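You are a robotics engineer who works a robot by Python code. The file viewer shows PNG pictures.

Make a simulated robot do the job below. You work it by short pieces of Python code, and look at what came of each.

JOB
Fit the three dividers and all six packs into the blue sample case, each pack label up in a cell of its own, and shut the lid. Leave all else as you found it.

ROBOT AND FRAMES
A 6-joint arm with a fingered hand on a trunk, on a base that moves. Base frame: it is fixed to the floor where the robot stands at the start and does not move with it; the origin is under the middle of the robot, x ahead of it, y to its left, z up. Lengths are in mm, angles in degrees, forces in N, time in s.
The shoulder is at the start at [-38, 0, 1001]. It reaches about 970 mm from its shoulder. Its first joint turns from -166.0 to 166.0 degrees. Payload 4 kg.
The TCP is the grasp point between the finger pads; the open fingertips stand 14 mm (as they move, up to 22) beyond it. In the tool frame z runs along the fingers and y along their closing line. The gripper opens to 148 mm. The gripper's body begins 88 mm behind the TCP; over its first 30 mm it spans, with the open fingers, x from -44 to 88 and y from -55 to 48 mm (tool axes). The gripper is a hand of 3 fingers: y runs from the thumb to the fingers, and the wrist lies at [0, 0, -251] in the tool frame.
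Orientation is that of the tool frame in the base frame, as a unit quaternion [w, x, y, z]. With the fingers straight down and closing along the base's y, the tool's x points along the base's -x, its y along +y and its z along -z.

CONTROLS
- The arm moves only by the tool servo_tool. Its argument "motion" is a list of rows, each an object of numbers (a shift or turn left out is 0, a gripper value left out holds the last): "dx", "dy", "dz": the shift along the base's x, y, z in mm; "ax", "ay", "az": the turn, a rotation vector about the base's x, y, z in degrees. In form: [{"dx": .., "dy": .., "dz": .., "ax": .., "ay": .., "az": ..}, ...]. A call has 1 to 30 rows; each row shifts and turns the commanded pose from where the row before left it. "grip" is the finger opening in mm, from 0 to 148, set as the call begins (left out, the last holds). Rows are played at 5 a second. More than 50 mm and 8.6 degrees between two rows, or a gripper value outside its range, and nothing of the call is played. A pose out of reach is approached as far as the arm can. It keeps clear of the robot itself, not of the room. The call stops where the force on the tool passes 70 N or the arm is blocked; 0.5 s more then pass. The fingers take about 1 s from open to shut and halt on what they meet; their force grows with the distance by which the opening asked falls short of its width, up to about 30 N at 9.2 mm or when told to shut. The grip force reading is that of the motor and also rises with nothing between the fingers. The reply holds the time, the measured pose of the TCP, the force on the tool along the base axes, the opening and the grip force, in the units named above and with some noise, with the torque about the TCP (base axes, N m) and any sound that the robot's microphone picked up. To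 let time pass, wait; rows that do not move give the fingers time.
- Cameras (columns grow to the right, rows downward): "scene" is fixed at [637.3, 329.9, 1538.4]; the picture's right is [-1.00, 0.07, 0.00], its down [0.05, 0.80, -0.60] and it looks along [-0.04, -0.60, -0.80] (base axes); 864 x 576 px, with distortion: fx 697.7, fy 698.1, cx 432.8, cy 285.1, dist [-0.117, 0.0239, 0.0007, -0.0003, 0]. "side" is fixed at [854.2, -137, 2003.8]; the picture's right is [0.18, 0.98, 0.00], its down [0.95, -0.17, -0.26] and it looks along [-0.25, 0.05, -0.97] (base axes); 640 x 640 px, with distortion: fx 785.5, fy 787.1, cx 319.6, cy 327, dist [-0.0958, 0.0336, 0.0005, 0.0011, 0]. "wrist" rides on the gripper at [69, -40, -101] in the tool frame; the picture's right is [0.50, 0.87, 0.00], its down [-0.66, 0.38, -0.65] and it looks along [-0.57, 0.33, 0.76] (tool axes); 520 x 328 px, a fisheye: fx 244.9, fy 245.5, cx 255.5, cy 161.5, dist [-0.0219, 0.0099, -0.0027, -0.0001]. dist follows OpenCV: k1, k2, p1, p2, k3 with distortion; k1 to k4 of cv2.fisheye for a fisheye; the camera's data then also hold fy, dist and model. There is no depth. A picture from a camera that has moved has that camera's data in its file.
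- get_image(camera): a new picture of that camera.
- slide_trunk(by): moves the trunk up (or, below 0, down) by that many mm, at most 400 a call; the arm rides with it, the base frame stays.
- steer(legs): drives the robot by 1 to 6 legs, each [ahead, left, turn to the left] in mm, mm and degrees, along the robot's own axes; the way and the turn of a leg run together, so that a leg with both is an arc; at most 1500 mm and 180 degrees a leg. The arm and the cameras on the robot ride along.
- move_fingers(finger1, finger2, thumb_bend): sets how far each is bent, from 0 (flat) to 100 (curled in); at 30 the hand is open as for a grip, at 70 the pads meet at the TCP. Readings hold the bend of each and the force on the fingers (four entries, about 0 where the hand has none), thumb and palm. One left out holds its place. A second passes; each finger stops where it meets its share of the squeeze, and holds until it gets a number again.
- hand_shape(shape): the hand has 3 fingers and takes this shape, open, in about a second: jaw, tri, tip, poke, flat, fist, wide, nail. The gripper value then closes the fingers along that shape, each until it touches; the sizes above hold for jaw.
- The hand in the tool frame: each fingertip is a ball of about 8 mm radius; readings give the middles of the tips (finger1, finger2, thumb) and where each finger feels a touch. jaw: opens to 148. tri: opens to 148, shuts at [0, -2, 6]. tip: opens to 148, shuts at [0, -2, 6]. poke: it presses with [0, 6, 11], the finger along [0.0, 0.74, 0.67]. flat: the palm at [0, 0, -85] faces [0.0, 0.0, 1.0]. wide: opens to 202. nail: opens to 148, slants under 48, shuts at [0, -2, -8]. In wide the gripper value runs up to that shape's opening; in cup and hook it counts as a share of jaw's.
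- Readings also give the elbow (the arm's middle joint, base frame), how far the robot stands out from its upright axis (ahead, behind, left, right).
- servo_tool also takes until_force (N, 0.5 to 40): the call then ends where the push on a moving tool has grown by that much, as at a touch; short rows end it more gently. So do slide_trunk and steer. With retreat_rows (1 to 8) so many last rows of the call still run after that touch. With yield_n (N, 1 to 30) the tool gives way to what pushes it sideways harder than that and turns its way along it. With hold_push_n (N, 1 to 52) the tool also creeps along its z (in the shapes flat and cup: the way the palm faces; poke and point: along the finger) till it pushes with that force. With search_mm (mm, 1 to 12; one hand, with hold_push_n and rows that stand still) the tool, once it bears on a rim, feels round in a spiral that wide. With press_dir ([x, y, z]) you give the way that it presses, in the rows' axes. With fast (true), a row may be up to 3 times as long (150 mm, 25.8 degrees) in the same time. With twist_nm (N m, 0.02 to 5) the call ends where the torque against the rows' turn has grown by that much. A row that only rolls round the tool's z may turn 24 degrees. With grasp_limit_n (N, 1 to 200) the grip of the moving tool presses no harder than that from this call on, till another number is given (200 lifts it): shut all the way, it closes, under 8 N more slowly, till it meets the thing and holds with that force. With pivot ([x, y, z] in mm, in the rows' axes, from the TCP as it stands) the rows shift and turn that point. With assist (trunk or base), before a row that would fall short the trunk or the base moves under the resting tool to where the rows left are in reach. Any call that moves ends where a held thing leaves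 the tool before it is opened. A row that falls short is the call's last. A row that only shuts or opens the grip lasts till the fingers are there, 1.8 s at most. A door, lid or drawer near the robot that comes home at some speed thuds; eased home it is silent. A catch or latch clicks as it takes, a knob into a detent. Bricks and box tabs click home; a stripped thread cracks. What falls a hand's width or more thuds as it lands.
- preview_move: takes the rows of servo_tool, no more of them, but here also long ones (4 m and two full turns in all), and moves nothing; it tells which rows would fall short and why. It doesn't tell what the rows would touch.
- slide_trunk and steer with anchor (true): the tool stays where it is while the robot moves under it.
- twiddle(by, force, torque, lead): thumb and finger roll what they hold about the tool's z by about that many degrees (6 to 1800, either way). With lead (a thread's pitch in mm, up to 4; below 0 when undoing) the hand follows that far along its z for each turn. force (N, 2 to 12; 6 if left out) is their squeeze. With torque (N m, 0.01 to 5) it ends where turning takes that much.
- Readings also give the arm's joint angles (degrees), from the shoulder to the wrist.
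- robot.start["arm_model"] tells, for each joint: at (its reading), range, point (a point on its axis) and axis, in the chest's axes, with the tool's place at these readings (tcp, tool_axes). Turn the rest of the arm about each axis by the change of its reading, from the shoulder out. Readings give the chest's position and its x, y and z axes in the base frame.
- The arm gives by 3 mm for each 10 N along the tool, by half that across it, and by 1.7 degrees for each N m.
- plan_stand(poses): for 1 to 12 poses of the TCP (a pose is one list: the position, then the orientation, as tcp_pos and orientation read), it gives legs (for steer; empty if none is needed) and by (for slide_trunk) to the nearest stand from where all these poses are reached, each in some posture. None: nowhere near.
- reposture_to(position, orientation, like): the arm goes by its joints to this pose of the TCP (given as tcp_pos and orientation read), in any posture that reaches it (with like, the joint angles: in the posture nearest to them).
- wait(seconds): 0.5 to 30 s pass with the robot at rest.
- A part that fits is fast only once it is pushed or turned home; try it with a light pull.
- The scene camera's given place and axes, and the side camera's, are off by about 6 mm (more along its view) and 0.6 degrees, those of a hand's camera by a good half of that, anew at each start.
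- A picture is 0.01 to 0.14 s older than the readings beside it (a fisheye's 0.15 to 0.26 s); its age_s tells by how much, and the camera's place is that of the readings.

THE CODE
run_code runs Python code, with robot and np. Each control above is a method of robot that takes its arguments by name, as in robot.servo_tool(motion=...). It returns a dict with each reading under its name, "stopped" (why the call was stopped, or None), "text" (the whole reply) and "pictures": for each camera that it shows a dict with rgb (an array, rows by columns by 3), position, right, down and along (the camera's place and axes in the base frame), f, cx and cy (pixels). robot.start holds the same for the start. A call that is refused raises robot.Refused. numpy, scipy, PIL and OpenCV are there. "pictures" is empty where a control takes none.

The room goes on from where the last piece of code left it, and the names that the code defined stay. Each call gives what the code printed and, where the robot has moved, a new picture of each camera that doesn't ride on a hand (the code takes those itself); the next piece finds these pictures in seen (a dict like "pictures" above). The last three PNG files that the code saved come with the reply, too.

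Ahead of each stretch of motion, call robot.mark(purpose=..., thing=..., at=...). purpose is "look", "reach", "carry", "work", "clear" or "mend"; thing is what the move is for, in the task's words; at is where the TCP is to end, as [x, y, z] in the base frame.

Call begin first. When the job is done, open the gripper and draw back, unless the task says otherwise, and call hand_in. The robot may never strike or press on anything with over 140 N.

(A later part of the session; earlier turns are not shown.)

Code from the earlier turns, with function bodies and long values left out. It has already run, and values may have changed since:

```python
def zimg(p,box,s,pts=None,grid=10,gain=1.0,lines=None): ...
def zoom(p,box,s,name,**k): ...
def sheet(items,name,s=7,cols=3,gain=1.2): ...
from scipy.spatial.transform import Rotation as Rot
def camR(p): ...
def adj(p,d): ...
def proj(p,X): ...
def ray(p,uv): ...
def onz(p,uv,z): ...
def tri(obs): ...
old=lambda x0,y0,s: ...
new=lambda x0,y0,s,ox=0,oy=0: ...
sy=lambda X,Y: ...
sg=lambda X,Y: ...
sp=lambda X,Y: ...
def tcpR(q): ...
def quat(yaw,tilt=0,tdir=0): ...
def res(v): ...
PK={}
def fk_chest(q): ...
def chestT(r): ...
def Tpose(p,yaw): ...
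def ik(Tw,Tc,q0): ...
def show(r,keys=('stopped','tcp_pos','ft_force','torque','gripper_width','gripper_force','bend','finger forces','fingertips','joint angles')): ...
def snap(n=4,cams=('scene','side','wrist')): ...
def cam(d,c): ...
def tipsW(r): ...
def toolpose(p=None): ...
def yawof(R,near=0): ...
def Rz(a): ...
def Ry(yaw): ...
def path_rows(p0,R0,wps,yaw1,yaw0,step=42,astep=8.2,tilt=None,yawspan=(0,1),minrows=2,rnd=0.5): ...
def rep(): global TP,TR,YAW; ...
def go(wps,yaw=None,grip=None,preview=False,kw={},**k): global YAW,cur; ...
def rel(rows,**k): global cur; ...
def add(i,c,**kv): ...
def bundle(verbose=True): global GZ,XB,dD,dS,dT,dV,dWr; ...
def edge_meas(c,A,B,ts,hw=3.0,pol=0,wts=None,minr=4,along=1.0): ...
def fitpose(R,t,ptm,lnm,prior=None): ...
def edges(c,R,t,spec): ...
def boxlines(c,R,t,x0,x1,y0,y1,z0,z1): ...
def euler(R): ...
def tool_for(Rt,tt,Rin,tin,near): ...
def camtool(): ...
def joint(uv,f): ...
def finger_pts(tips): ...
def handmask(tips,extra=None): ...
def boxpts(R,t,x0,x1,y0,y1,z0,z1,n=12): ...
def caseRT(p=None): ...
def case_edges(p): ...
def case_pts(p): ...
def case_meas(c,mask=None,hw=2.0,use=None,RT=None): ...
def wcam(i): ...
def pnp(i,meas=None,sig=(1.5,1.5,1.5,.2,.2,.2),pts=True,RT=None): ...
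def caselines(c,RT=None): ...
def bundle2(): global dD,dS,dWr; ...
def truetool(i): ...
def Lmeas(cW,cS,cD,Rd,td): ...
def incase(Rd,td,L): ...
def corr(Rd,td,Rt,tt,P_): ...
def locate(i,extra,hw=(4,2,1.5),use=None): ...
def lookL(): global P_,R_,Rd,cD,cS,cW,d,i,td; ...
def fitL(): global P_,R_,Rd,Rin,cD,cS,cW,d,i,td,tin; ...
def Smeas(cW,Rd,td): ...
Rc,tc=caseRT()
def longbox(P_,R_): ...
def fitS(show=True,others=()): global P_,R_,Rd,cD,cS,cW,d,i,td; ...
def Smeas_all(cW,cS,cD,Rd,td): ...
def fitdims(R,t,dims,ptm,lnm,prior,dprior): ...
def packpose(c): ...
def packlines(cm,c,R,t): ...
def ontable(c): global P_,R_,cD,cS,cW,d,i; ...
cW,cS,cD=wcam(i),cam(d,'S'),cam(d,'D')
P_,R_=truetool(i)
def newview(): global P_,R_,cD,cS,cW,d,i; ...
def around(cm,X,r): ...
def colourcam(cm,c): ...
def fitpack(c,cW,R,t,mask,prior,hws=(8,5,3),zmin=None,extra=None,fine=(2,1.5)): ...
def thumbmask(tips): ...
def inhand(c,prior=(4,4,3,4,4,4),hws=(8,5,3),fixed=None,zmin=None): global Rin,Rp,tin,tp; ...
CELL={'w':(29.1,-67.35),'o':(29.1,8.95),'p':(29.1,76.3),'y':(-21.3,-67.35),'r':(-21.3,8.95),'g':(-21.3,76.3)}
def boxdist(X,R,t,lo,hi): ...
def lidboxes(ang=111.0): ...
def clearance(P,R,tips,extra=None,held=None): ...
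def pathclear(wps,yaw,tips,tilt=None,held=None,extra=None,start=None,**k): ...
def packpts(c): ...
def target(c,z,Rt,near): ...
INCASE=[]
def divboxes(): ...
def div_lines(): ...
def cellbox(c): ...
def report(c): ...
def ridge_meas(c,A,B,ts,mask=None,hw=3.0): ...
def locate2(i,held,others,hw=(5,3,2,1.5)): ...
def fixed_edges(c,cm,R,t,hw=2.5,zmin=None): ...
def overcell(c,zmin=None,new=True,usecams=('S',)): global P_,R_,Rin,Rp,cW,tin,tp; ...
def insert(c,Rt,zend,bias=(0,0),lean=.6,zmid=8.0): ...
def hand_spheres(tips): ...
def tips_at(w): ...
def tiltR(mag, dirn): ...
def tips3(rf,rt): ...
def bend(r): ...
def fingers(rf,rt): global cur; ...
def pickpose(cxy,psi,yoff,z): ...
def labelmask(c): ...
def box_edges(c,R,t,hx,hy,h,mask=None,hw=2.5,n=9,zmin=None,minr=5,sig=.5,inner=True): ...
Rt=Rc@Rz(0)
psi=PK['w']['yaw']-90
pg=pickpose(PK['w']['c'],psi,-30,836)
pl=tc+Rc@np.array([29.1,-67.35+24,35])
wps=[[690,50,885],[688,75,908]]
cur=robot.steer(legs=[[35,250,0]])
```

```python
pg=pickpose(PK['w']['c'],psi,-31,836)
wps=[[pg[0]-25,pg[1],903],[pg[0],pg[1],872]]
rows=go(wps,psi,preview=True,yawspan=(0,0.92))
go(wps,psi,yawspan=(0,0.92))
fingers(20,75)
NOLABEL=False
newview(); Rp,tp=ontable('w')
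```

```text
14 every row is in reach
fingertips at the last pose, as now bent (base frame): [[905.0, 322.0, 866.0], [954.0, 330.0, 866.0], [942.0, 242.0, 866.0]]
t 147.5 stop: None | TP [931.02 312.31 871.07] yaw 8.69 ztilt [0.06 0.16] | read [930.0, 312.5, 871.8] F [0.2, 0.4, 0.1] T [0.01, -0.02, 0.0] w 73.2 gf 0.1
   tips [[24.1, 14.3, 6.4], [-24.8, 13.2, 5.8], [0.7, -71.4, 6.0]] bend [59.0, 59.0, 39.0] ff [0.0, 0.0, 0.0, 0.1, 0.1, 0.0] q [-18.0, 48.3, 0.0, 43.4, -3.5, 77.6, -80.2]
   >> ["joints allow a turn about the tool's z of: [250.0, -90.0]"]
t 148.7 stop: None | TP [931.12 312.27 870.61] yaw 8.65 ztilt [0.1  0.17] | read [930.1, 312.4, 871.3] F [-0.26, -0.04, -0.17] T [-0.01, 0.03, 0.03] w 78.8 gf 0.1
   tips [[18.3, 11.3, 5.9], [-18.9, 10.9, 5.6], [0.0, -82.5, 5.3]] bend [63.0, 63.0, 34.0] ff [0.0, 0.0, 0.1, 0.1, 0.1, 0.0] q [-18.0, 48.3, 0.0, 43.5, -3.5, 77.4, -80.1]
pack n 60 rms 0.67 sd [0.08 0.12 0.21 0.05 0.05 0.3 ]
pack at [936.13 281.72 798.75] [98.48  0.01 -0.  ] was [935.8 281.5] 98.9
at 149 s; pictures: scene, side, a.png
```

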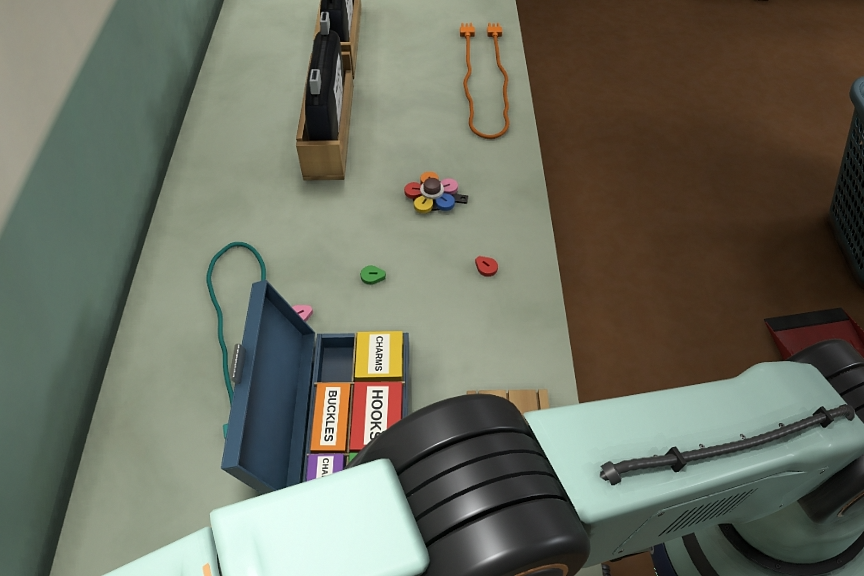

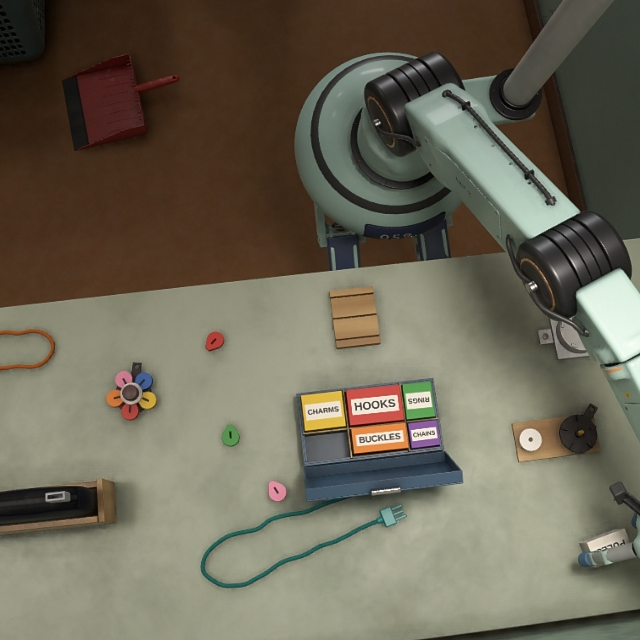

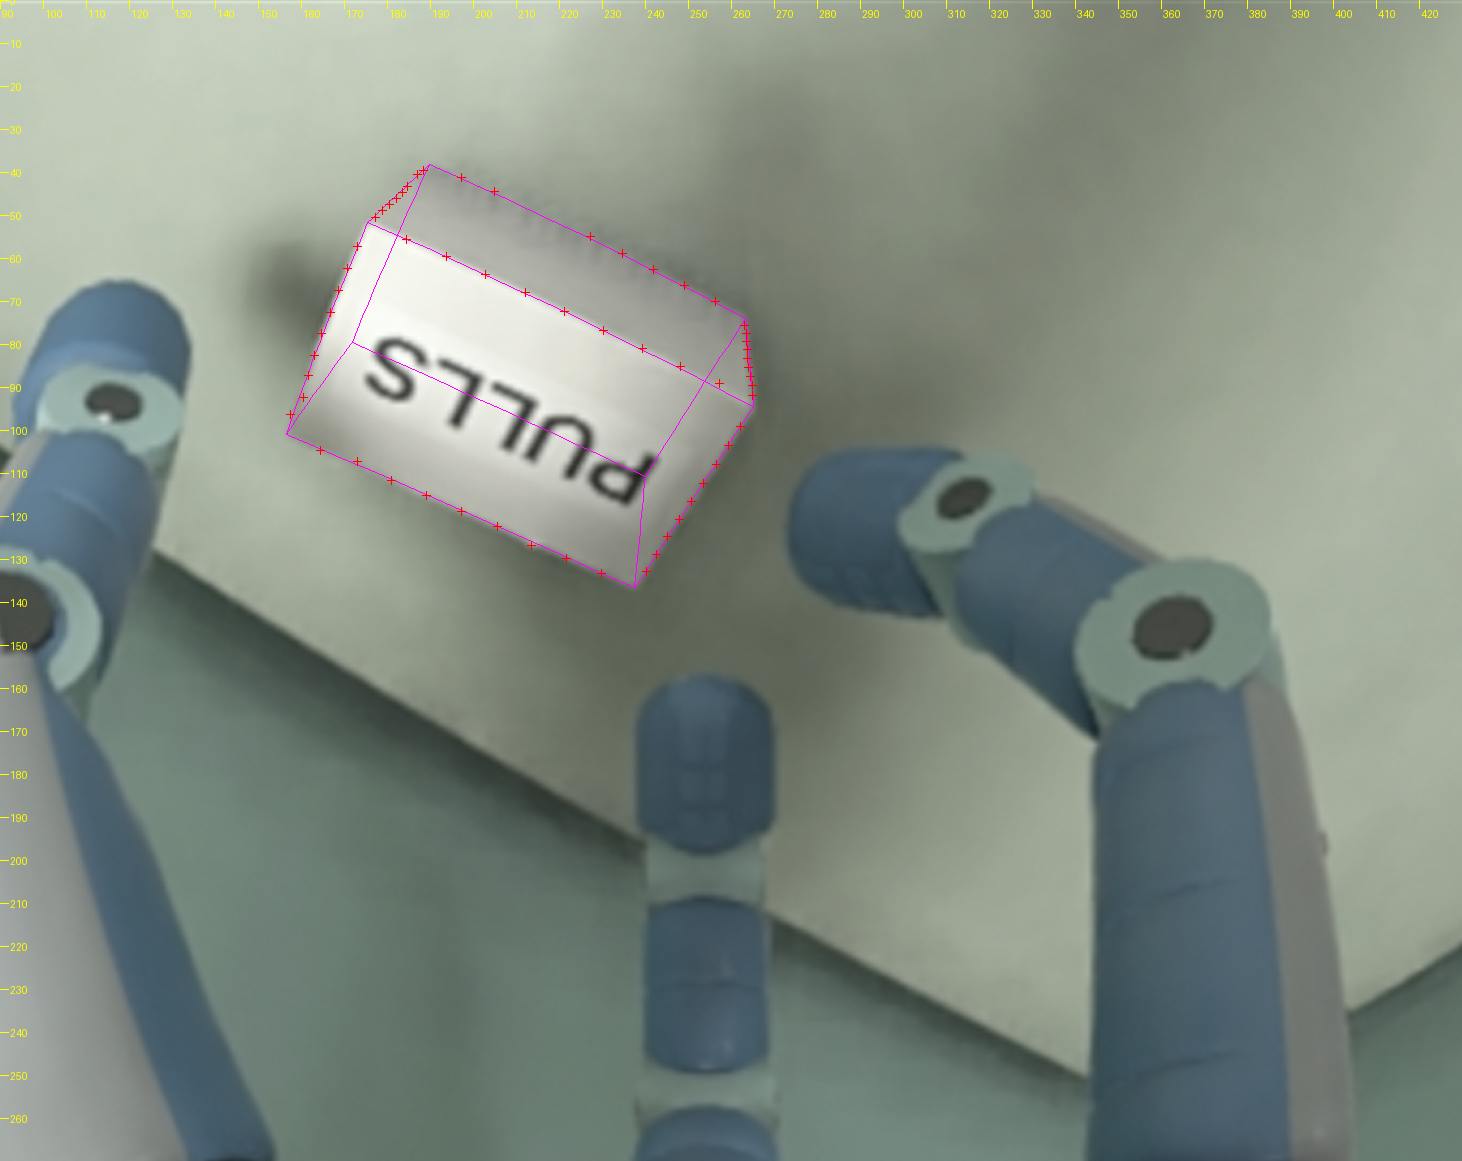

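```python
psi=euler(Rp)[0]-90
pg=pickpose(tp,psi,-31.5,835.2); print(pg)
go([[pg[0],pg[1],855],pg],psi,step=16,kw=dict(until_force=4))
if not cur['stopped']:
    cur=robot.move_fingers(finger1=71,finger2=71,thumb_bend=44.5); rep()
    newview(); Rin=R_.T@Rp; tin=R_.T@(tp-P_); print(tin)
    tin[1]=cur['fingertips'][2][1]+5.2+60.9/2
    ln=inhand('w',prior=(2,2,1.5,2,2,2),hws=(4,3))
    zoom(cW,(110,20,330,200),6,'a.png',gain=1.1,lines=packlines(cW,'w',Rp,tp),pts=[q[1] for q in ln])
```

```text
[931.48626541 312.87108053 835.2       ]
t 150.5 stop: None | TP [932.35 312.34 834.88] yaw 8.56 ztilt [0.13 0.09] | read [931.9, 313.1, 835.5] F [0.5, 0.8, -0.4] T [0.05, 0.0, -0.02] w 79.9 gf 0.1
   tips [[18.3, 11.3, 5.9], [-18.9, 10.9, 5.6], [-0.1, -82.9, 5.9]] bend [63.0, 63.0, 34.0] ff [0.1, 0.0, 0.0, 0.0, 0.0, 0.1] q [-17.8, 50.1, 0.0, 45.9, -3.6, 73.3, -80.0]
   >> ["joints allow a turn about the tool's z of: [250.0, -90.0]"]
t 151.8 stop: None | TP [933.06 311.27 836.24] yaw 8.60 ztilt [0.1  0.08] | read [931.4, 312.6, 837.0] F [-0.25, -0.09, 0.33] T [-0.03, 0.01, -0.02] w 60.0 gf 4.5
   tips [[12.7, 7.5, 7.3], [-10.3, 8.2, 7.0], [-0.3, -66.3, 5.4]] bend [66.0, 66.0, 41.0] ff [2.2, 2.2, 0.0, 0.0, 4.8, 0.0] q [-17.8, 50.0, 0.0, 46.0, -3.6, 73.3, -80.0]
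   >> ['touch: [[12.3, 2.2, 7.1], [-10.7, 1.9, 7.2], [0.1, -59.6, 0.6]]']
[  1.45474494 -29.72922619  37.45326892]
pack n 54 rms 0.81 sd [0.21 0.19 0.22 0.31 0.43 0.35]
in tool [  0.18 -30.09  36.08] pack euler [98.56  1.12 -0.1 ] at [937.45 281.55 800.12]
at 152 s; pictures: scene, side, a.png
```

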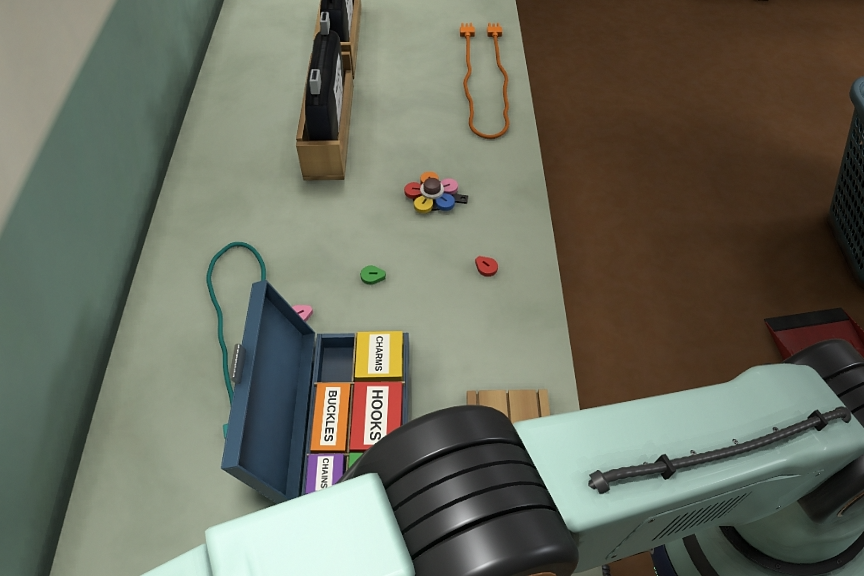

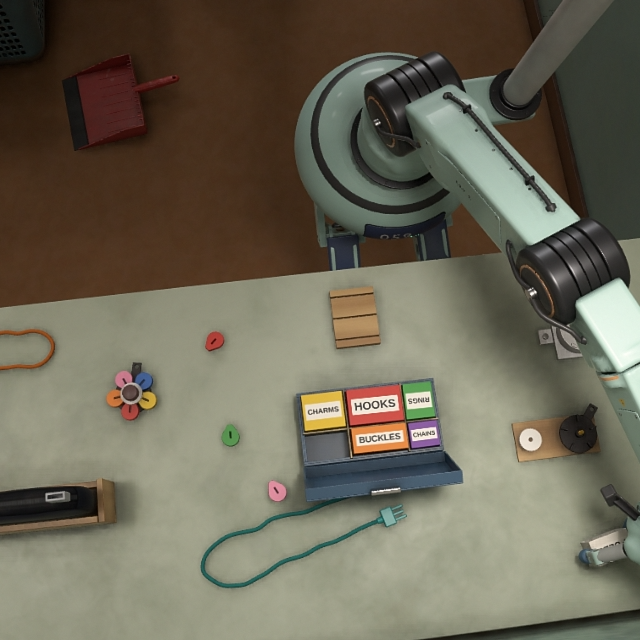

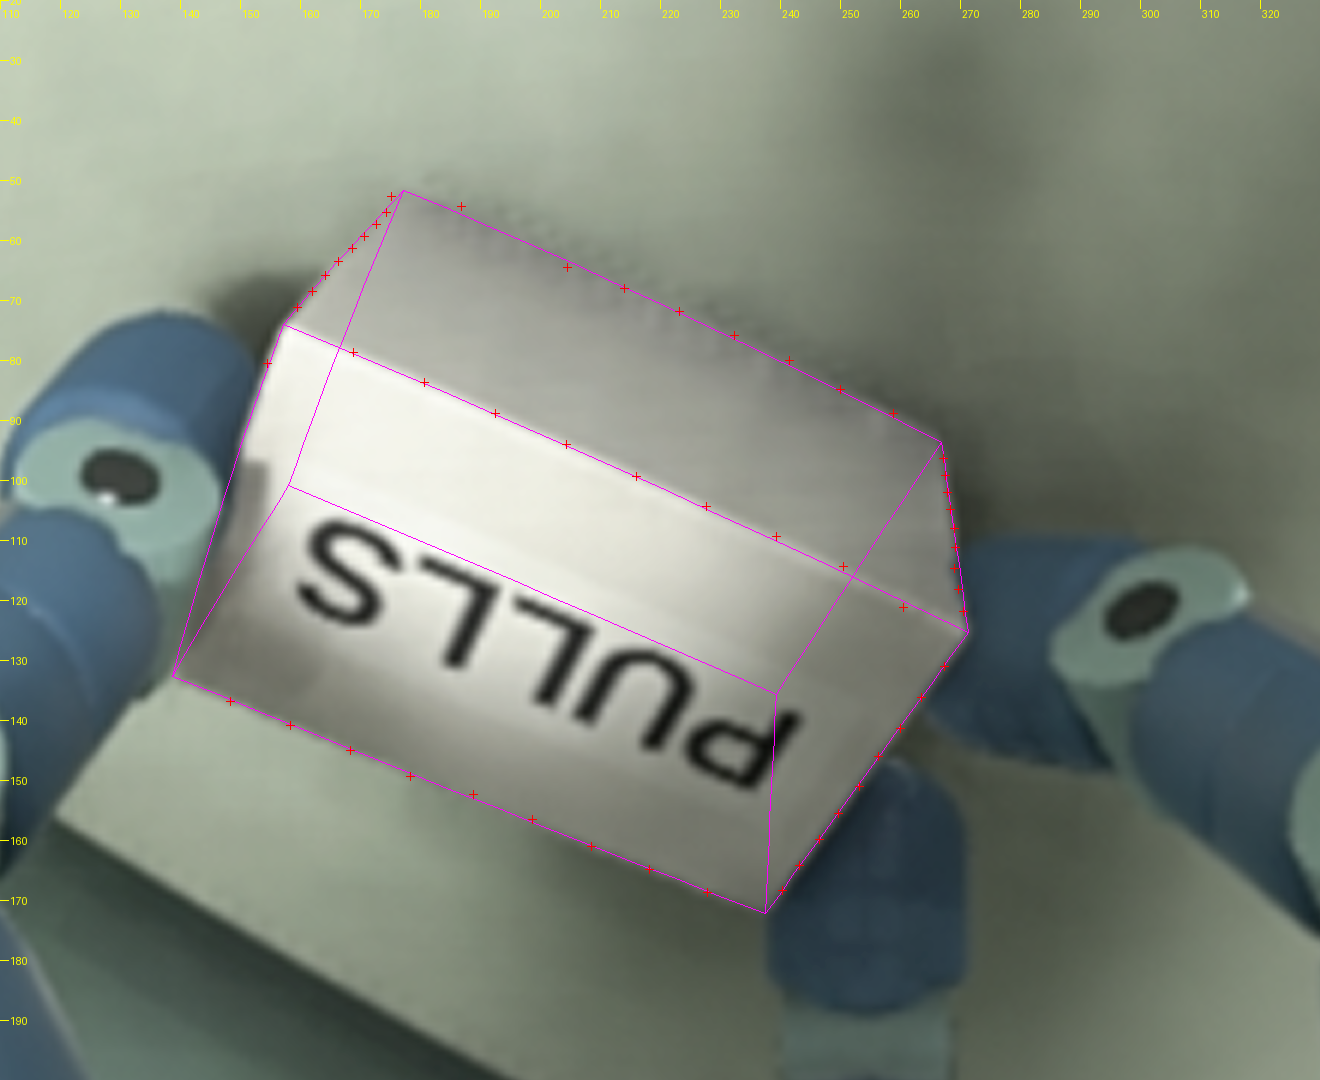

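```python
cur=robot.move_fingers(thumb_bend=45.5); rep()
newview(); tin[1]=cur['fingertips'][2][1]+5.5+60.9/2
ln=inhand('w',prior=(2,2,1.5,2,2,2),hws=(4,3))
zoom(cW,(110,20,330,200),6,'a.png',gain=1.1,lines=packlines(cW,'w',Rp,tp),pts=[q[1] for q in ln])
Rt=Rc@Rz(90)
p,yw,tl=target('w',17,Rt,-3.4); print(p,yw,tl)
P0,_=toolpose()
held=np.array([Rin@[a*60.9/2,b*36.9/2,h]+tin for a in(-1,0,1) for b in(-1,0,1) for h in(0,36)])
wps=[P0+[-6,-2,62],[760,225,915],[700,110,910],[p[0]-14,p[1]+12,905],p+[-1,0,14],p]
pathclear(wps,yw,np.array(cur['fingertips']),tl,held=held,yawspan=(0.1,0.6))
rows=go(wps,yw,tilt=tl,preview=True,yawspan=(0.1,0.6))
Rf=Rot.from_rotvec(np.radians(tl)).as_matrix()@Ry(yw)
print(clearance(p-[0,0,21],Rf,np.array(cur['fingertips'])))
```

```text
t 152.7 stop: None | TP [932.87 311.11 836.72] yaw 8.60 ztilt [0.1  0.05] | read [931.2, 312.6, 836.9] F [0.19, -0.79, 2.21] T [-0.03, -0.01, -0.01] w 58.1 gf 10.0
   tips [[11.2, 10.3, 8.8], [-10.5, 10.1, 8.2], [-0.1, -61.6, 5.8]] bend [65.0, 66.0, 42.0] ff [4.7, 4.8, 0.1, 0.0, 10.7, 0.1] q [-17.8, 50.0, 0.0, 45.9, -3.6, 73.3, -80.0]
   >> ['touch: [[11.0, 3.0, 7.7], [-10.7, 3.3, 7.9], [0.0, -56.8, 4.8]]']
pack n 48 rms 0.71 sd [0.2  0.17 0.22 0.43 0.42 0.36]
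in tool [  0.77 -27.21  36.08] pack euler [98.82  3.14  1.47] at [936.25 284.12 800.62]
[717.02925812 -72.81230699 881.0735563 ] -3.6082708409999884 [ 3.07424464 -1.76893946  0.04362972]
15 rows; least room {'lidtop': 26.3, 'lidfront': 16.3, 'lidback': 13.1, 'lidm': 12.7, 'lidp': 34.1, 'handle': 25.6}
15 every row is in reach
fingertips at the last pose, as now bent (base frame): [[705.0, -60.0, 873.0], [727.0, -61.0, 874.0], [712.0, -133.0, 872.0]]
{'lidtop': 18.8, 'lidfront': 19.7, 'lidback': 14.7, 'lidm': 21.1, 'lidp': 114.2, 'handle': 29.2}
at 153 s; pictures: scene, side, a.png
```

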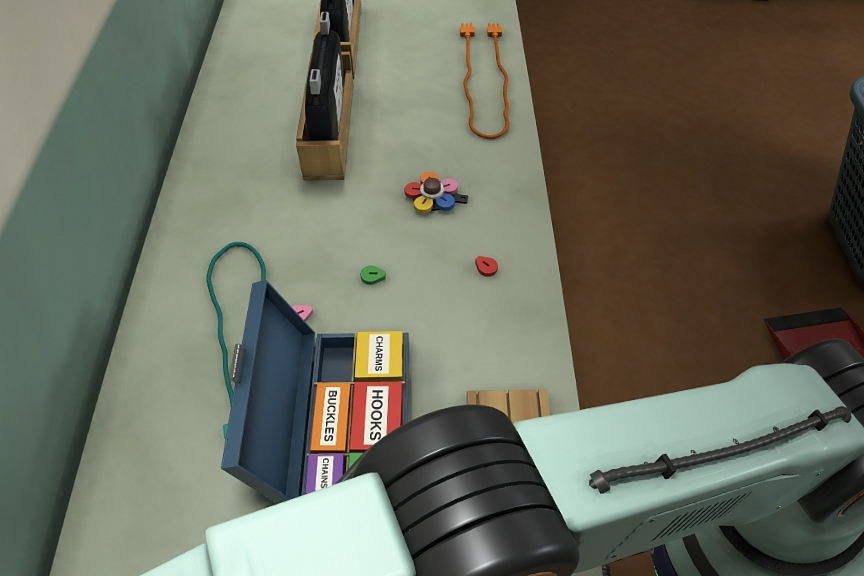

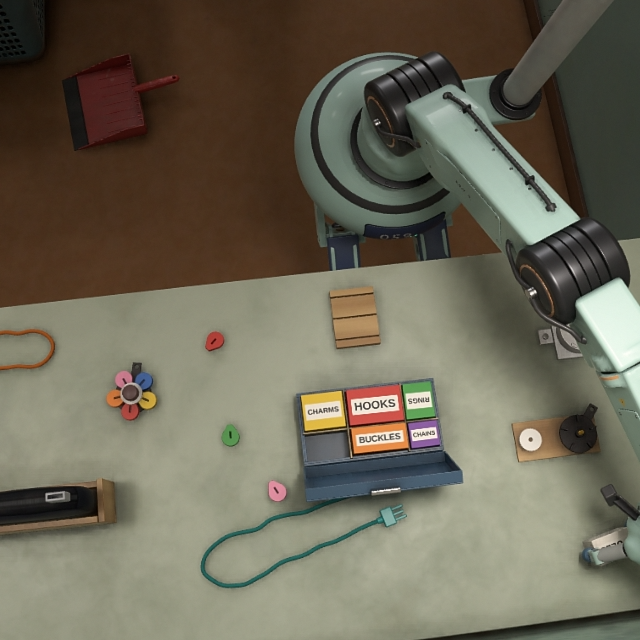

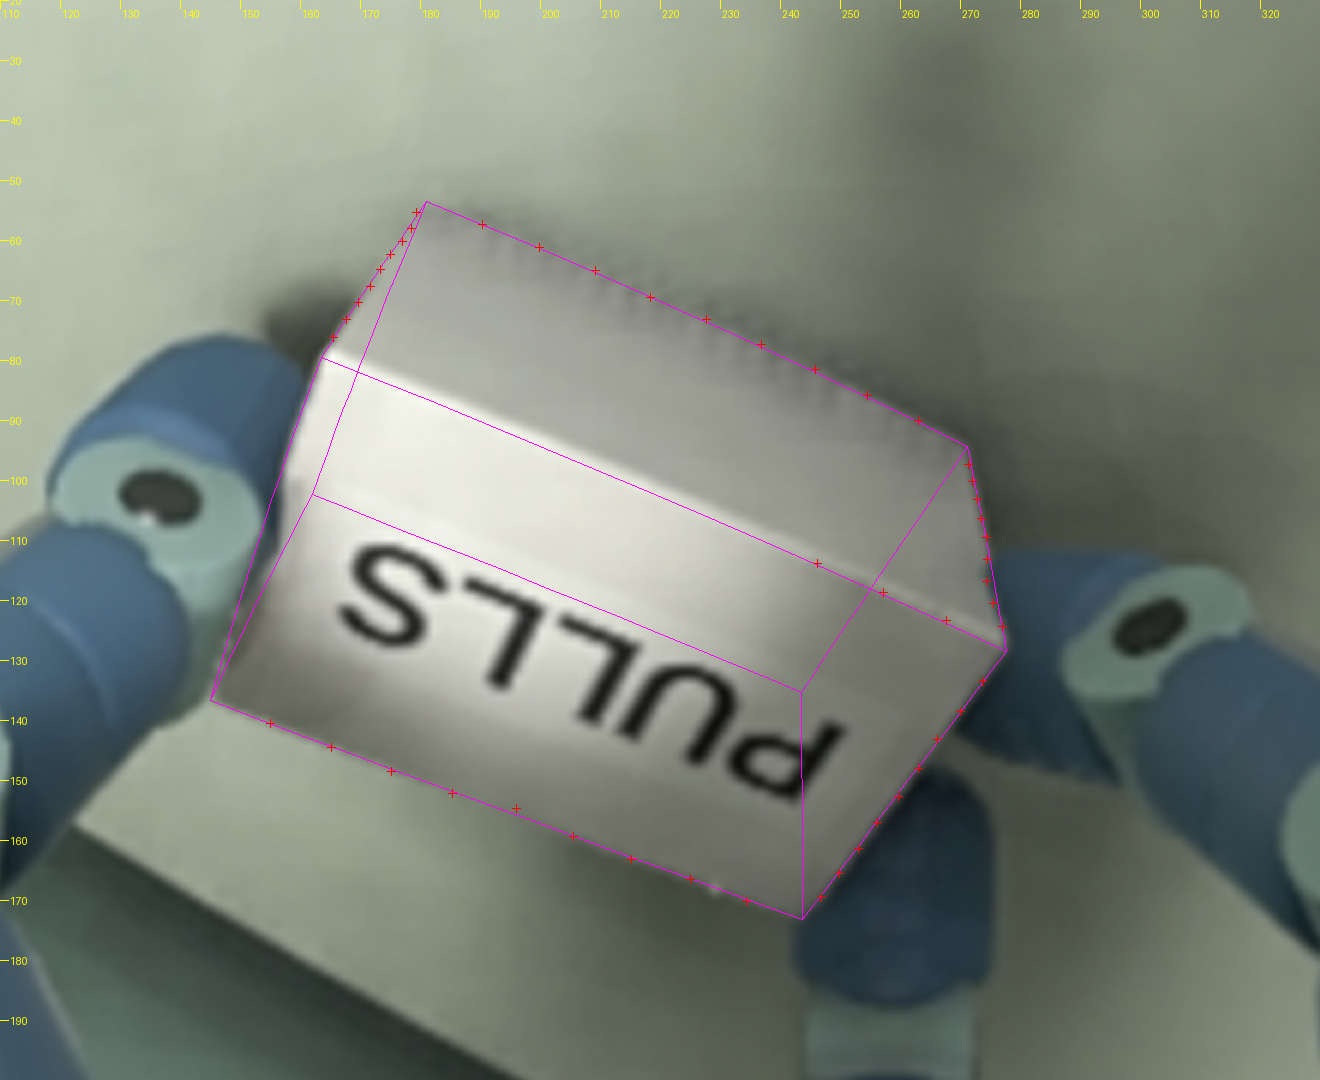

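```python
Rin=R_.T@Rz(98.6)@Rot.from_euler('y',3,degrees=True).as_matrix(); tin=np.array([.2,-27.2,36.2])
ln=inhand('w',prior=(1,1,1,1,1,1),hws=())
p,yw,tl=target('w',17,Rt,-3.4); print(p,yw,tl)
wps=[P0+[-6,-2,62],[760,225,915],[698,110,910],[p[0]-16,p[1]+12,905],p+[-1,0,14],p]
pathclear(wps,yw,np.array(cur['fingertips']),tl,held=held,yawspan=(0.1,0.6))
robot.mark(purpose='carry',thing='PULLS pack',at=[717,-73,860])
go(wps,yw,tilt=tl,yawspan=(0.1,0.6))
overcell('w')
```

```text
pack n 52 rms 0.74 sd [0.19 0.17 0.22 0.3  0.4  0.29]
in tool [  0.66 -27.27  35.87] pack euler [98.31  3.19  0.46] at [936.36 284.08 800.83]
[717.3549783  -72.78443809 880.88309548] -3.108453186517137 [ 3.18173849 -0.75883008  0.01643875]
16 rows; least room {'lidtop': 25.2, 'lidfront': 15.4, 'lidback': 12.6, 'lidm': 12.4, 'lidp': 35.9, 'handle': 24.8}
t 156.3 stop: None | TP [717.2  -72.06 881.35] yaw -2.88 ztilt [0.44 3.08] | read [715.8, -72.6, 880.2] F [-0.3, 0.3, 0.1] T [0.01, 0.01, -0.01] w 58.1 gf 10.1
   tips [[11.2, 10.3, 8.8], [-10.5, 10.1, 8.2], [-0.1, -61.6, 5.8]] bend [65.0, 66.0, 42.0] ff [4.7, 4.9, 0.0, 0.1, 9.6, 0.0] q [25.7, 14.7, 0.0, 105.0, 9.9, 51.6, -118.6]
   >> ['touch: [[10.8, 5.6, 7.9], [-10.6, 5.6, 7.9], [-0.6, -57.2, 7.1]]', "joints allow a turn about the tool's z of: [290.0, -50.0]"]
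pack n 54 rms 0.77 sd [0.19 0.18 0.22 0.27 0.39 0.3 ]
in tool [  0.72 -27.09  35.73] pack euler [86.77  0.83  1.05] at [715.4  -97.12 844.2 ]
view 58 n 16 rms 0.18 dV [ 0.18 -0.12 -0.11  0.01  0.05 -0.04] sd [0.5  1.03 0.9 ]
pack bottom in case frame [ 28.47 -66.37  17.67] off cell [-0.63  0.98] yaw 90.23 lean(x,y) [1.05 0.83]
pack n 55 rms 1.02 sd [0.18 0.19 0.22 0.28 0.39 0.31]
in tool [  0.64 -27.07  35.77] pack euler [86.87  0.79  0.98] at [715.21 -96.92 844.16]
pack bottom in case frame [ 28.54 -66.35  17.63] off cell [-0.56  1.  ] yaw 90.26 lean(x,y) [0.97 0.8 ]
at 156 s; pictures: scene, side, a.png, b.png
```

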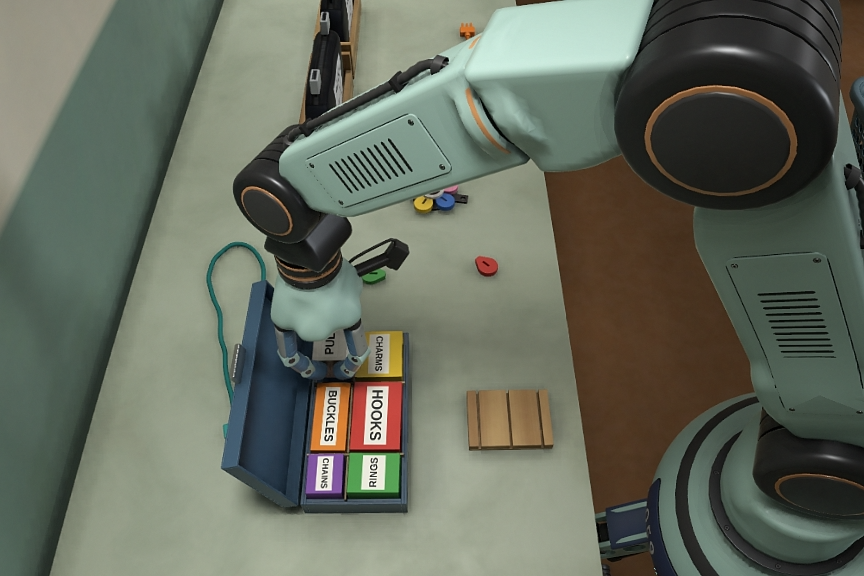

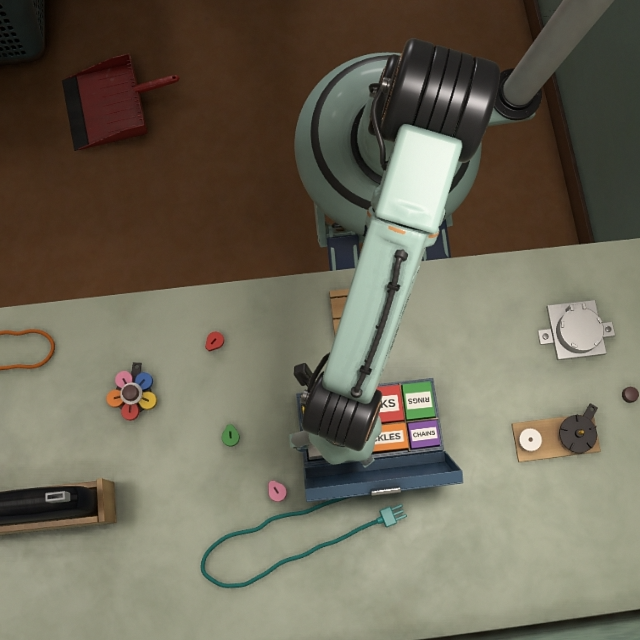

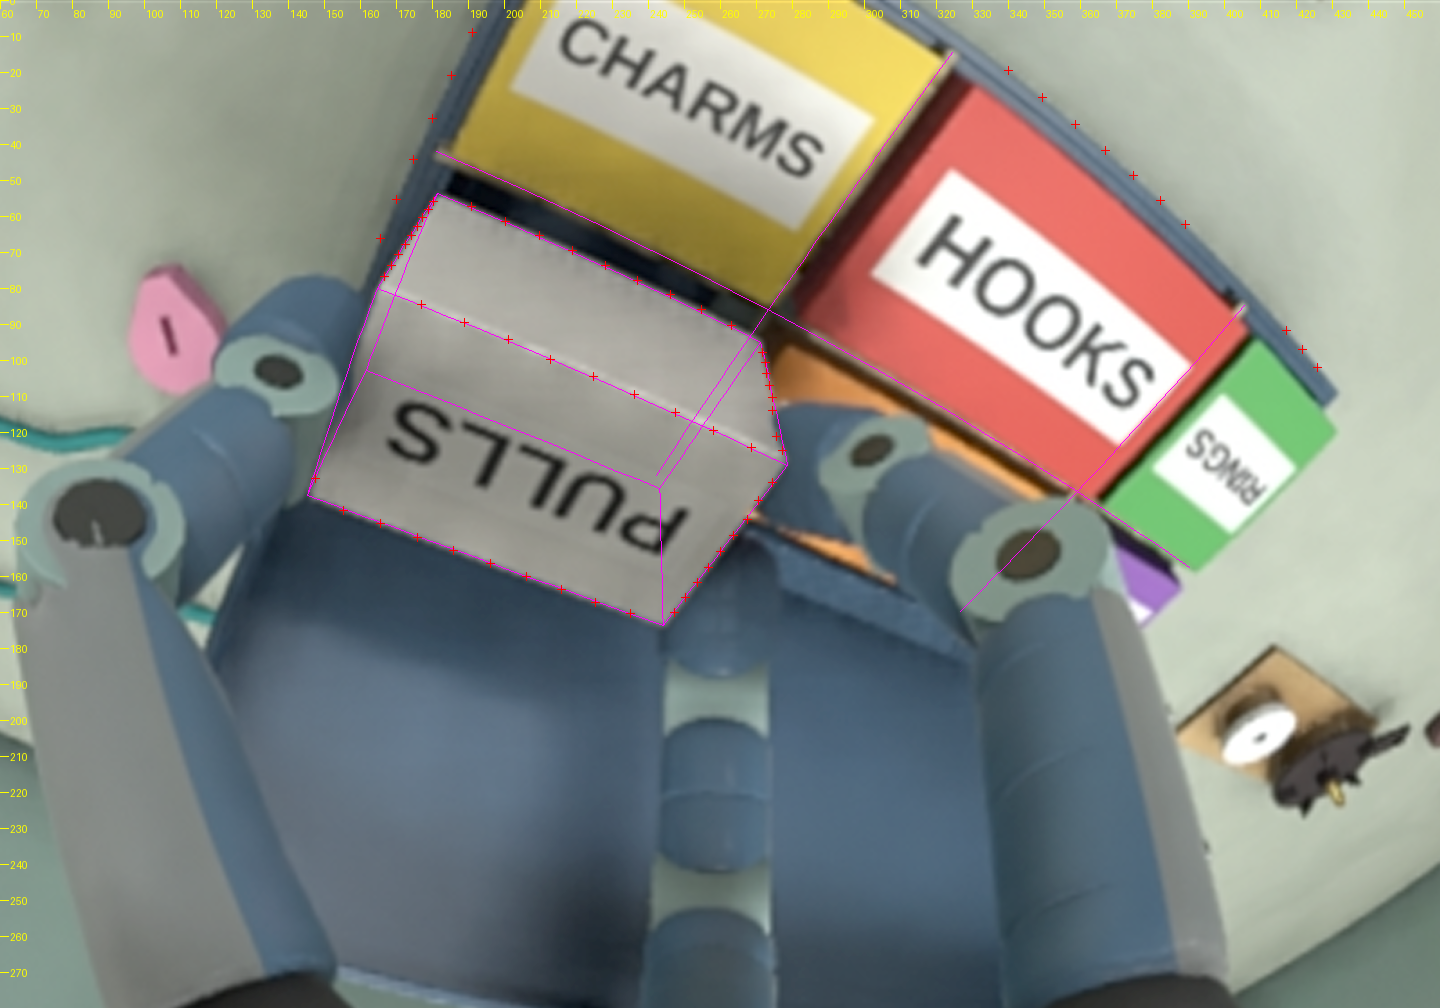

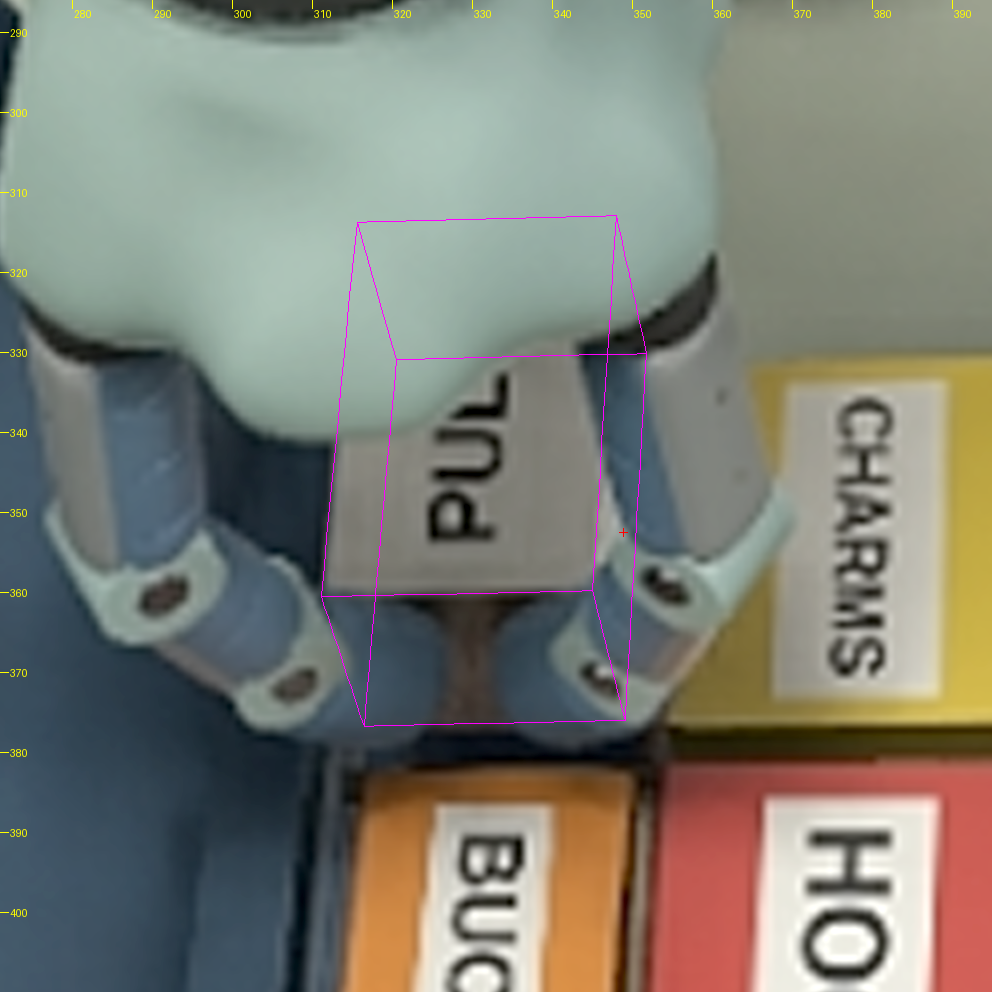

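```python
insert('w',Rt,-3.0,bias=(0,-0.2),lean=0.5,zmid=10)
overcell('w',zmin=tc[2]+9,usecams=())
```

```text
[ 0.26 -1.48 -7.46] [ 0.37 -0.51 -0.25]
t 158.5 stop: None | TP [716.57 -73.8  860.48] yaw -3.47 ztilt [1.02 3.54] | read [716.9, -72.4, 860.8] F [-0.3, 1.0, 0.7] T [-0.01, 0.0, -0.01] w 58.1 gf 9.9
   tips [[11.2, 10.3, 8.8], [-10.5, 10.1, 8.2], [-0.1, -61.6, 5.8]] bend [65.0, 66.0, 42.0] ff [4.8, 5.0, 0.1, 0.0, 9.6, 0.0] q [26.0, 16.4, 0.0, 106.4, 11.3, 48.3, -119.7]
   >> ['touch: [[11.0, 5.4, 8.1], [-11.2, 4.3, 8.3], [0.4, -56.6, 7.3]]', "joints allow a turn about the tool's z of: [290.0, -50.0]"]
pack n 39 rms 0.47 sd [0.25 0.27 0.23 0.35 0.48 0.36]
in tool [  0.05 -26.68  36.07] pack euler [86.81 -0.46 -0.07] at [715.58 -98.15 822.81]
view 59 n 16 rms 0.26 dV [-0.2   0.32  0.35 -0.02  0.06 -0.06] sd [0.46 1.08 0.9 ]
pack bottom in case frame [ 29.51 -67.37  -3.75] off cell [ 0.41 -0.02] yaw 90.29 lean(x,y) [-0.09 -0.47]
pack n 39 rms 0.46 sd [0.26 0.28 0.24 0.36 0.49 0.36]
in tool [  0.02 -26.63  36.1 ] pack euler [86.97 -0.58 -0.09] at [716.14 -97.93 822.76]
pack bottom in case frame [ 29.53 -67.31  -3.77] off cell [0.43 0.04] yaw 90.36 lean(x,y) [-0.09 -0.58]
at 159 s; pictures: scene, side, a.png, b.png
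```

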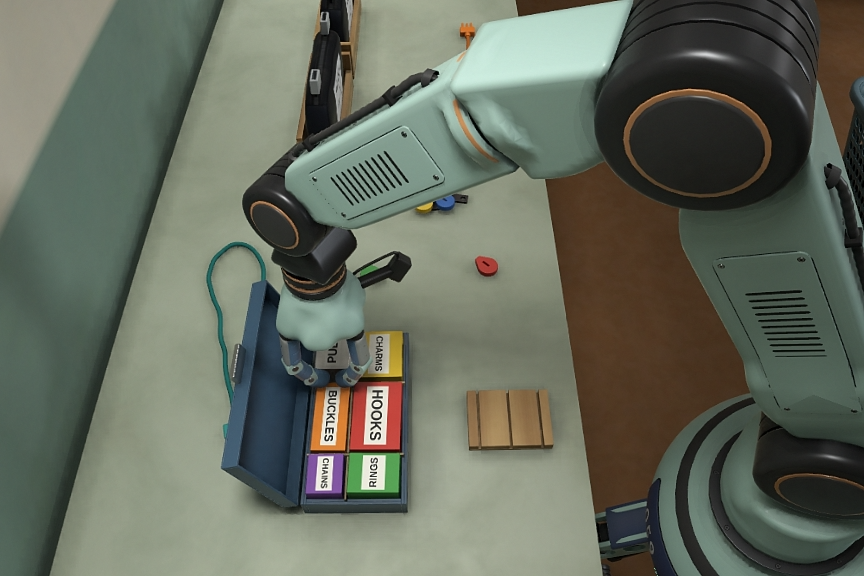

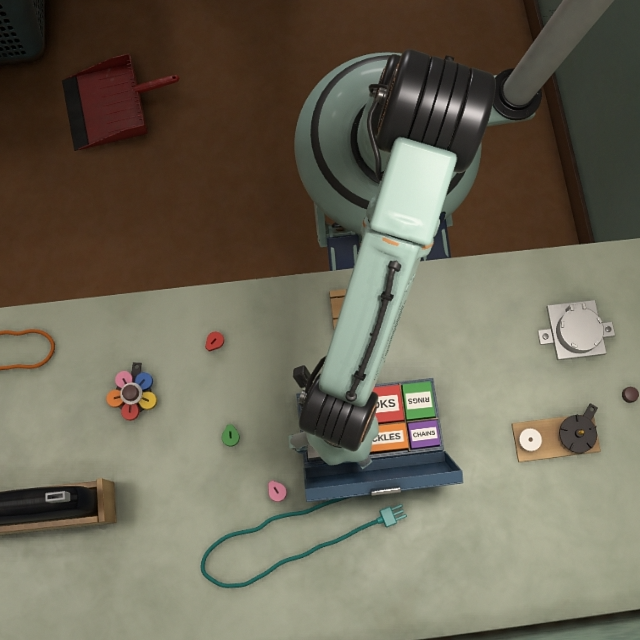

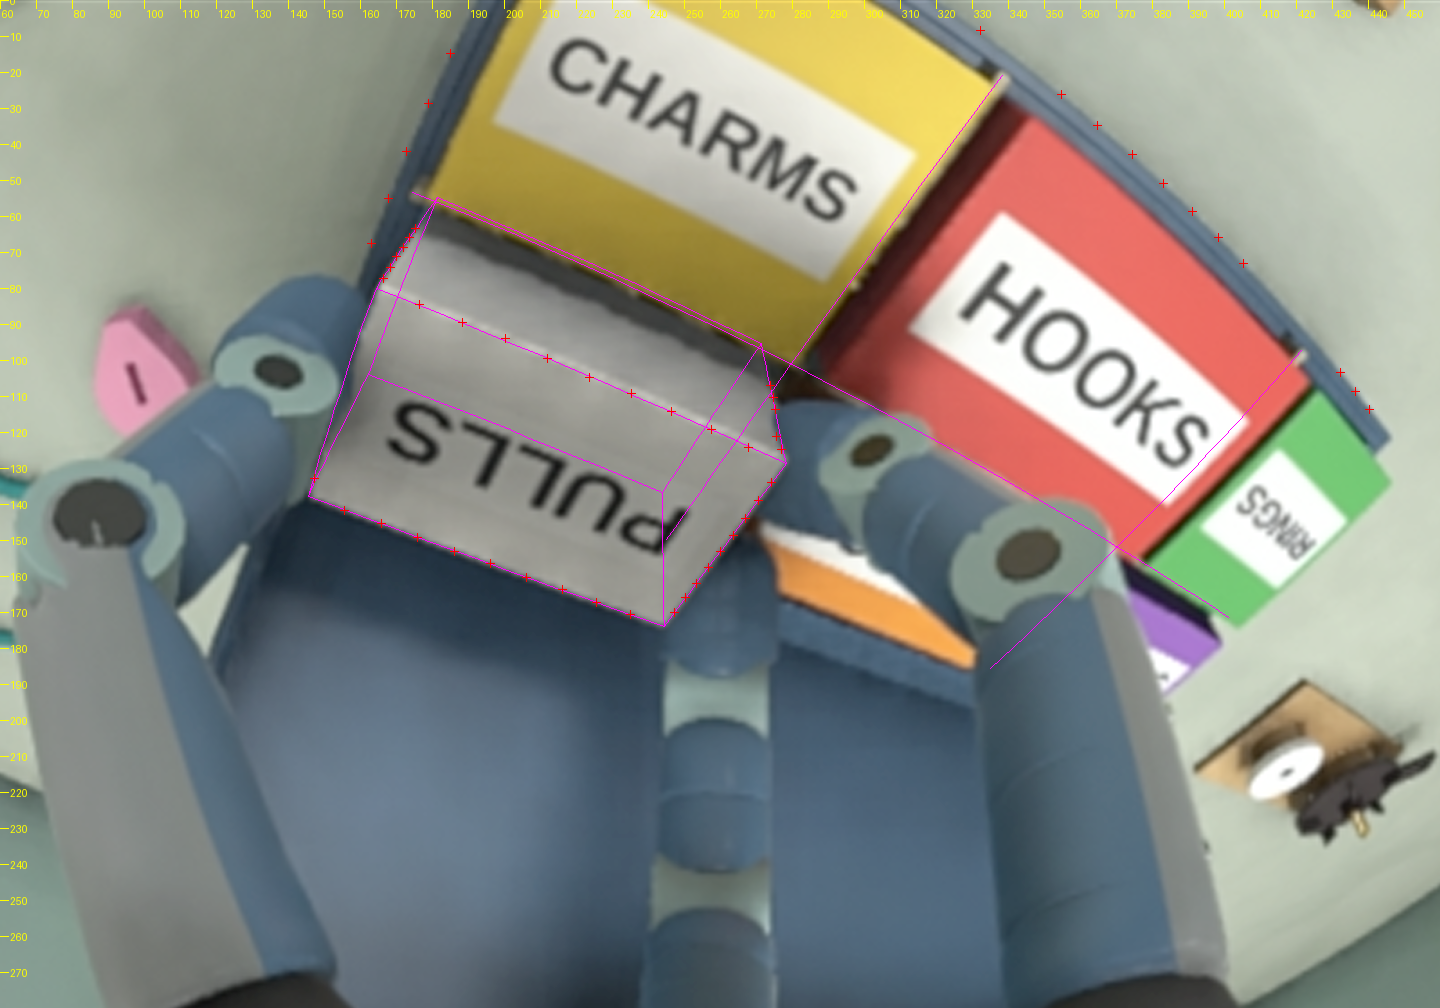

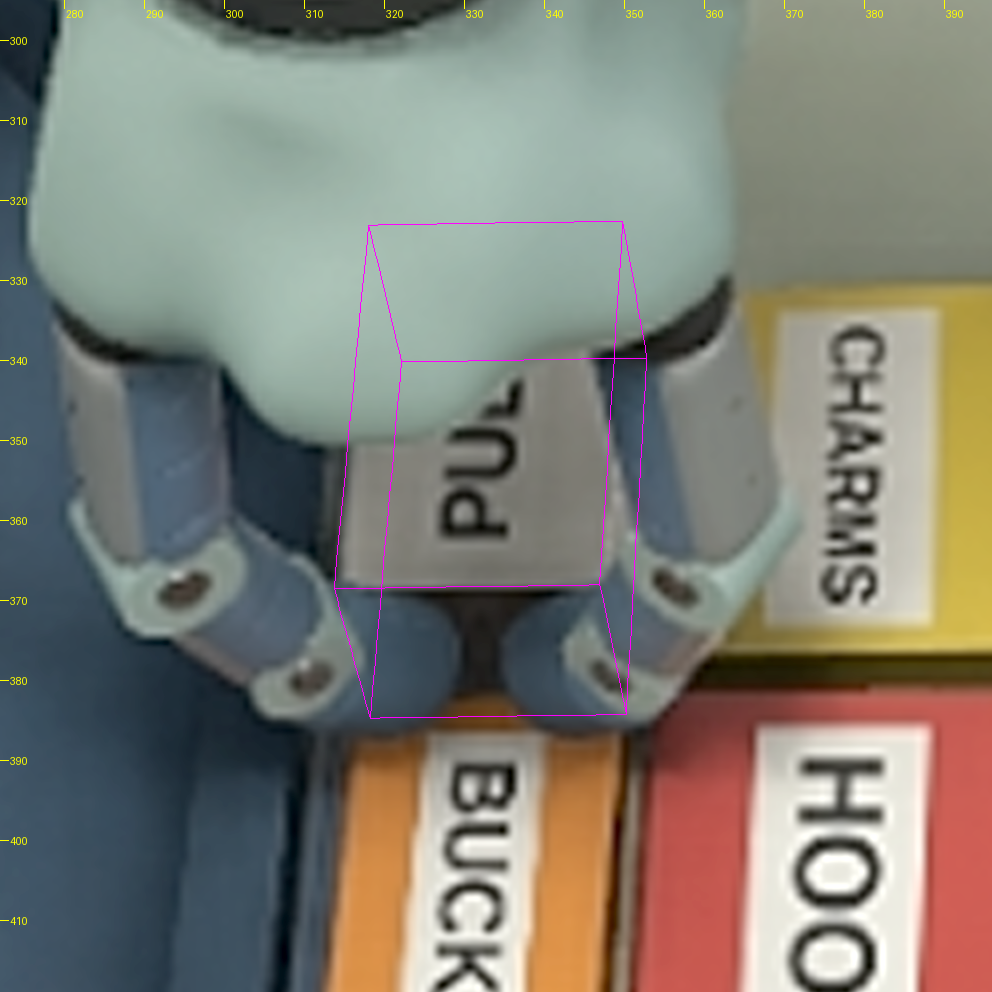

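```python
robot.mark(purpose='clear',thing='PULLS pack',at=[717,-73,861])
cur=robot.move_fingers(finger1=63,finger2=63,thumb_bend=38); rep()
newview()
zoom(cW,(60,0,460,280),3.6,'a.png',gain=1.3,lines=packlines(cW,'w',Rc@Rz(90),tc+Rc@np.array([*CELL['w'],-23.5])))
zoom(cS,(215,270,420,520),5,'b.png',gain=1.4)
```

```text
t 159.8 stop: None | TP [716.47 -73.84 860.67] yaw -3.47 ztilt [1.03 3.51] | read [716.8, -72.4, 861.0] F [0.02, 0.01, 0.15] T [0.0, 0.0, -0.03] w 68.4 gf 0.0
   tips [[19.4, 11.2, 7.5], [-18.4, 11.5, 7.4], [0.0, -70.5, 6.4]] bend [62.0, 63.0, 39.0] ff [0.1, 0.0, 0.0, 0.1, 0.0, 0.0] q [26.0, 16.3, 0.0, 106.4, 11.2, 48.3, -119.7]
at 160 s; pictures: scene, side, a.png, b.png
```

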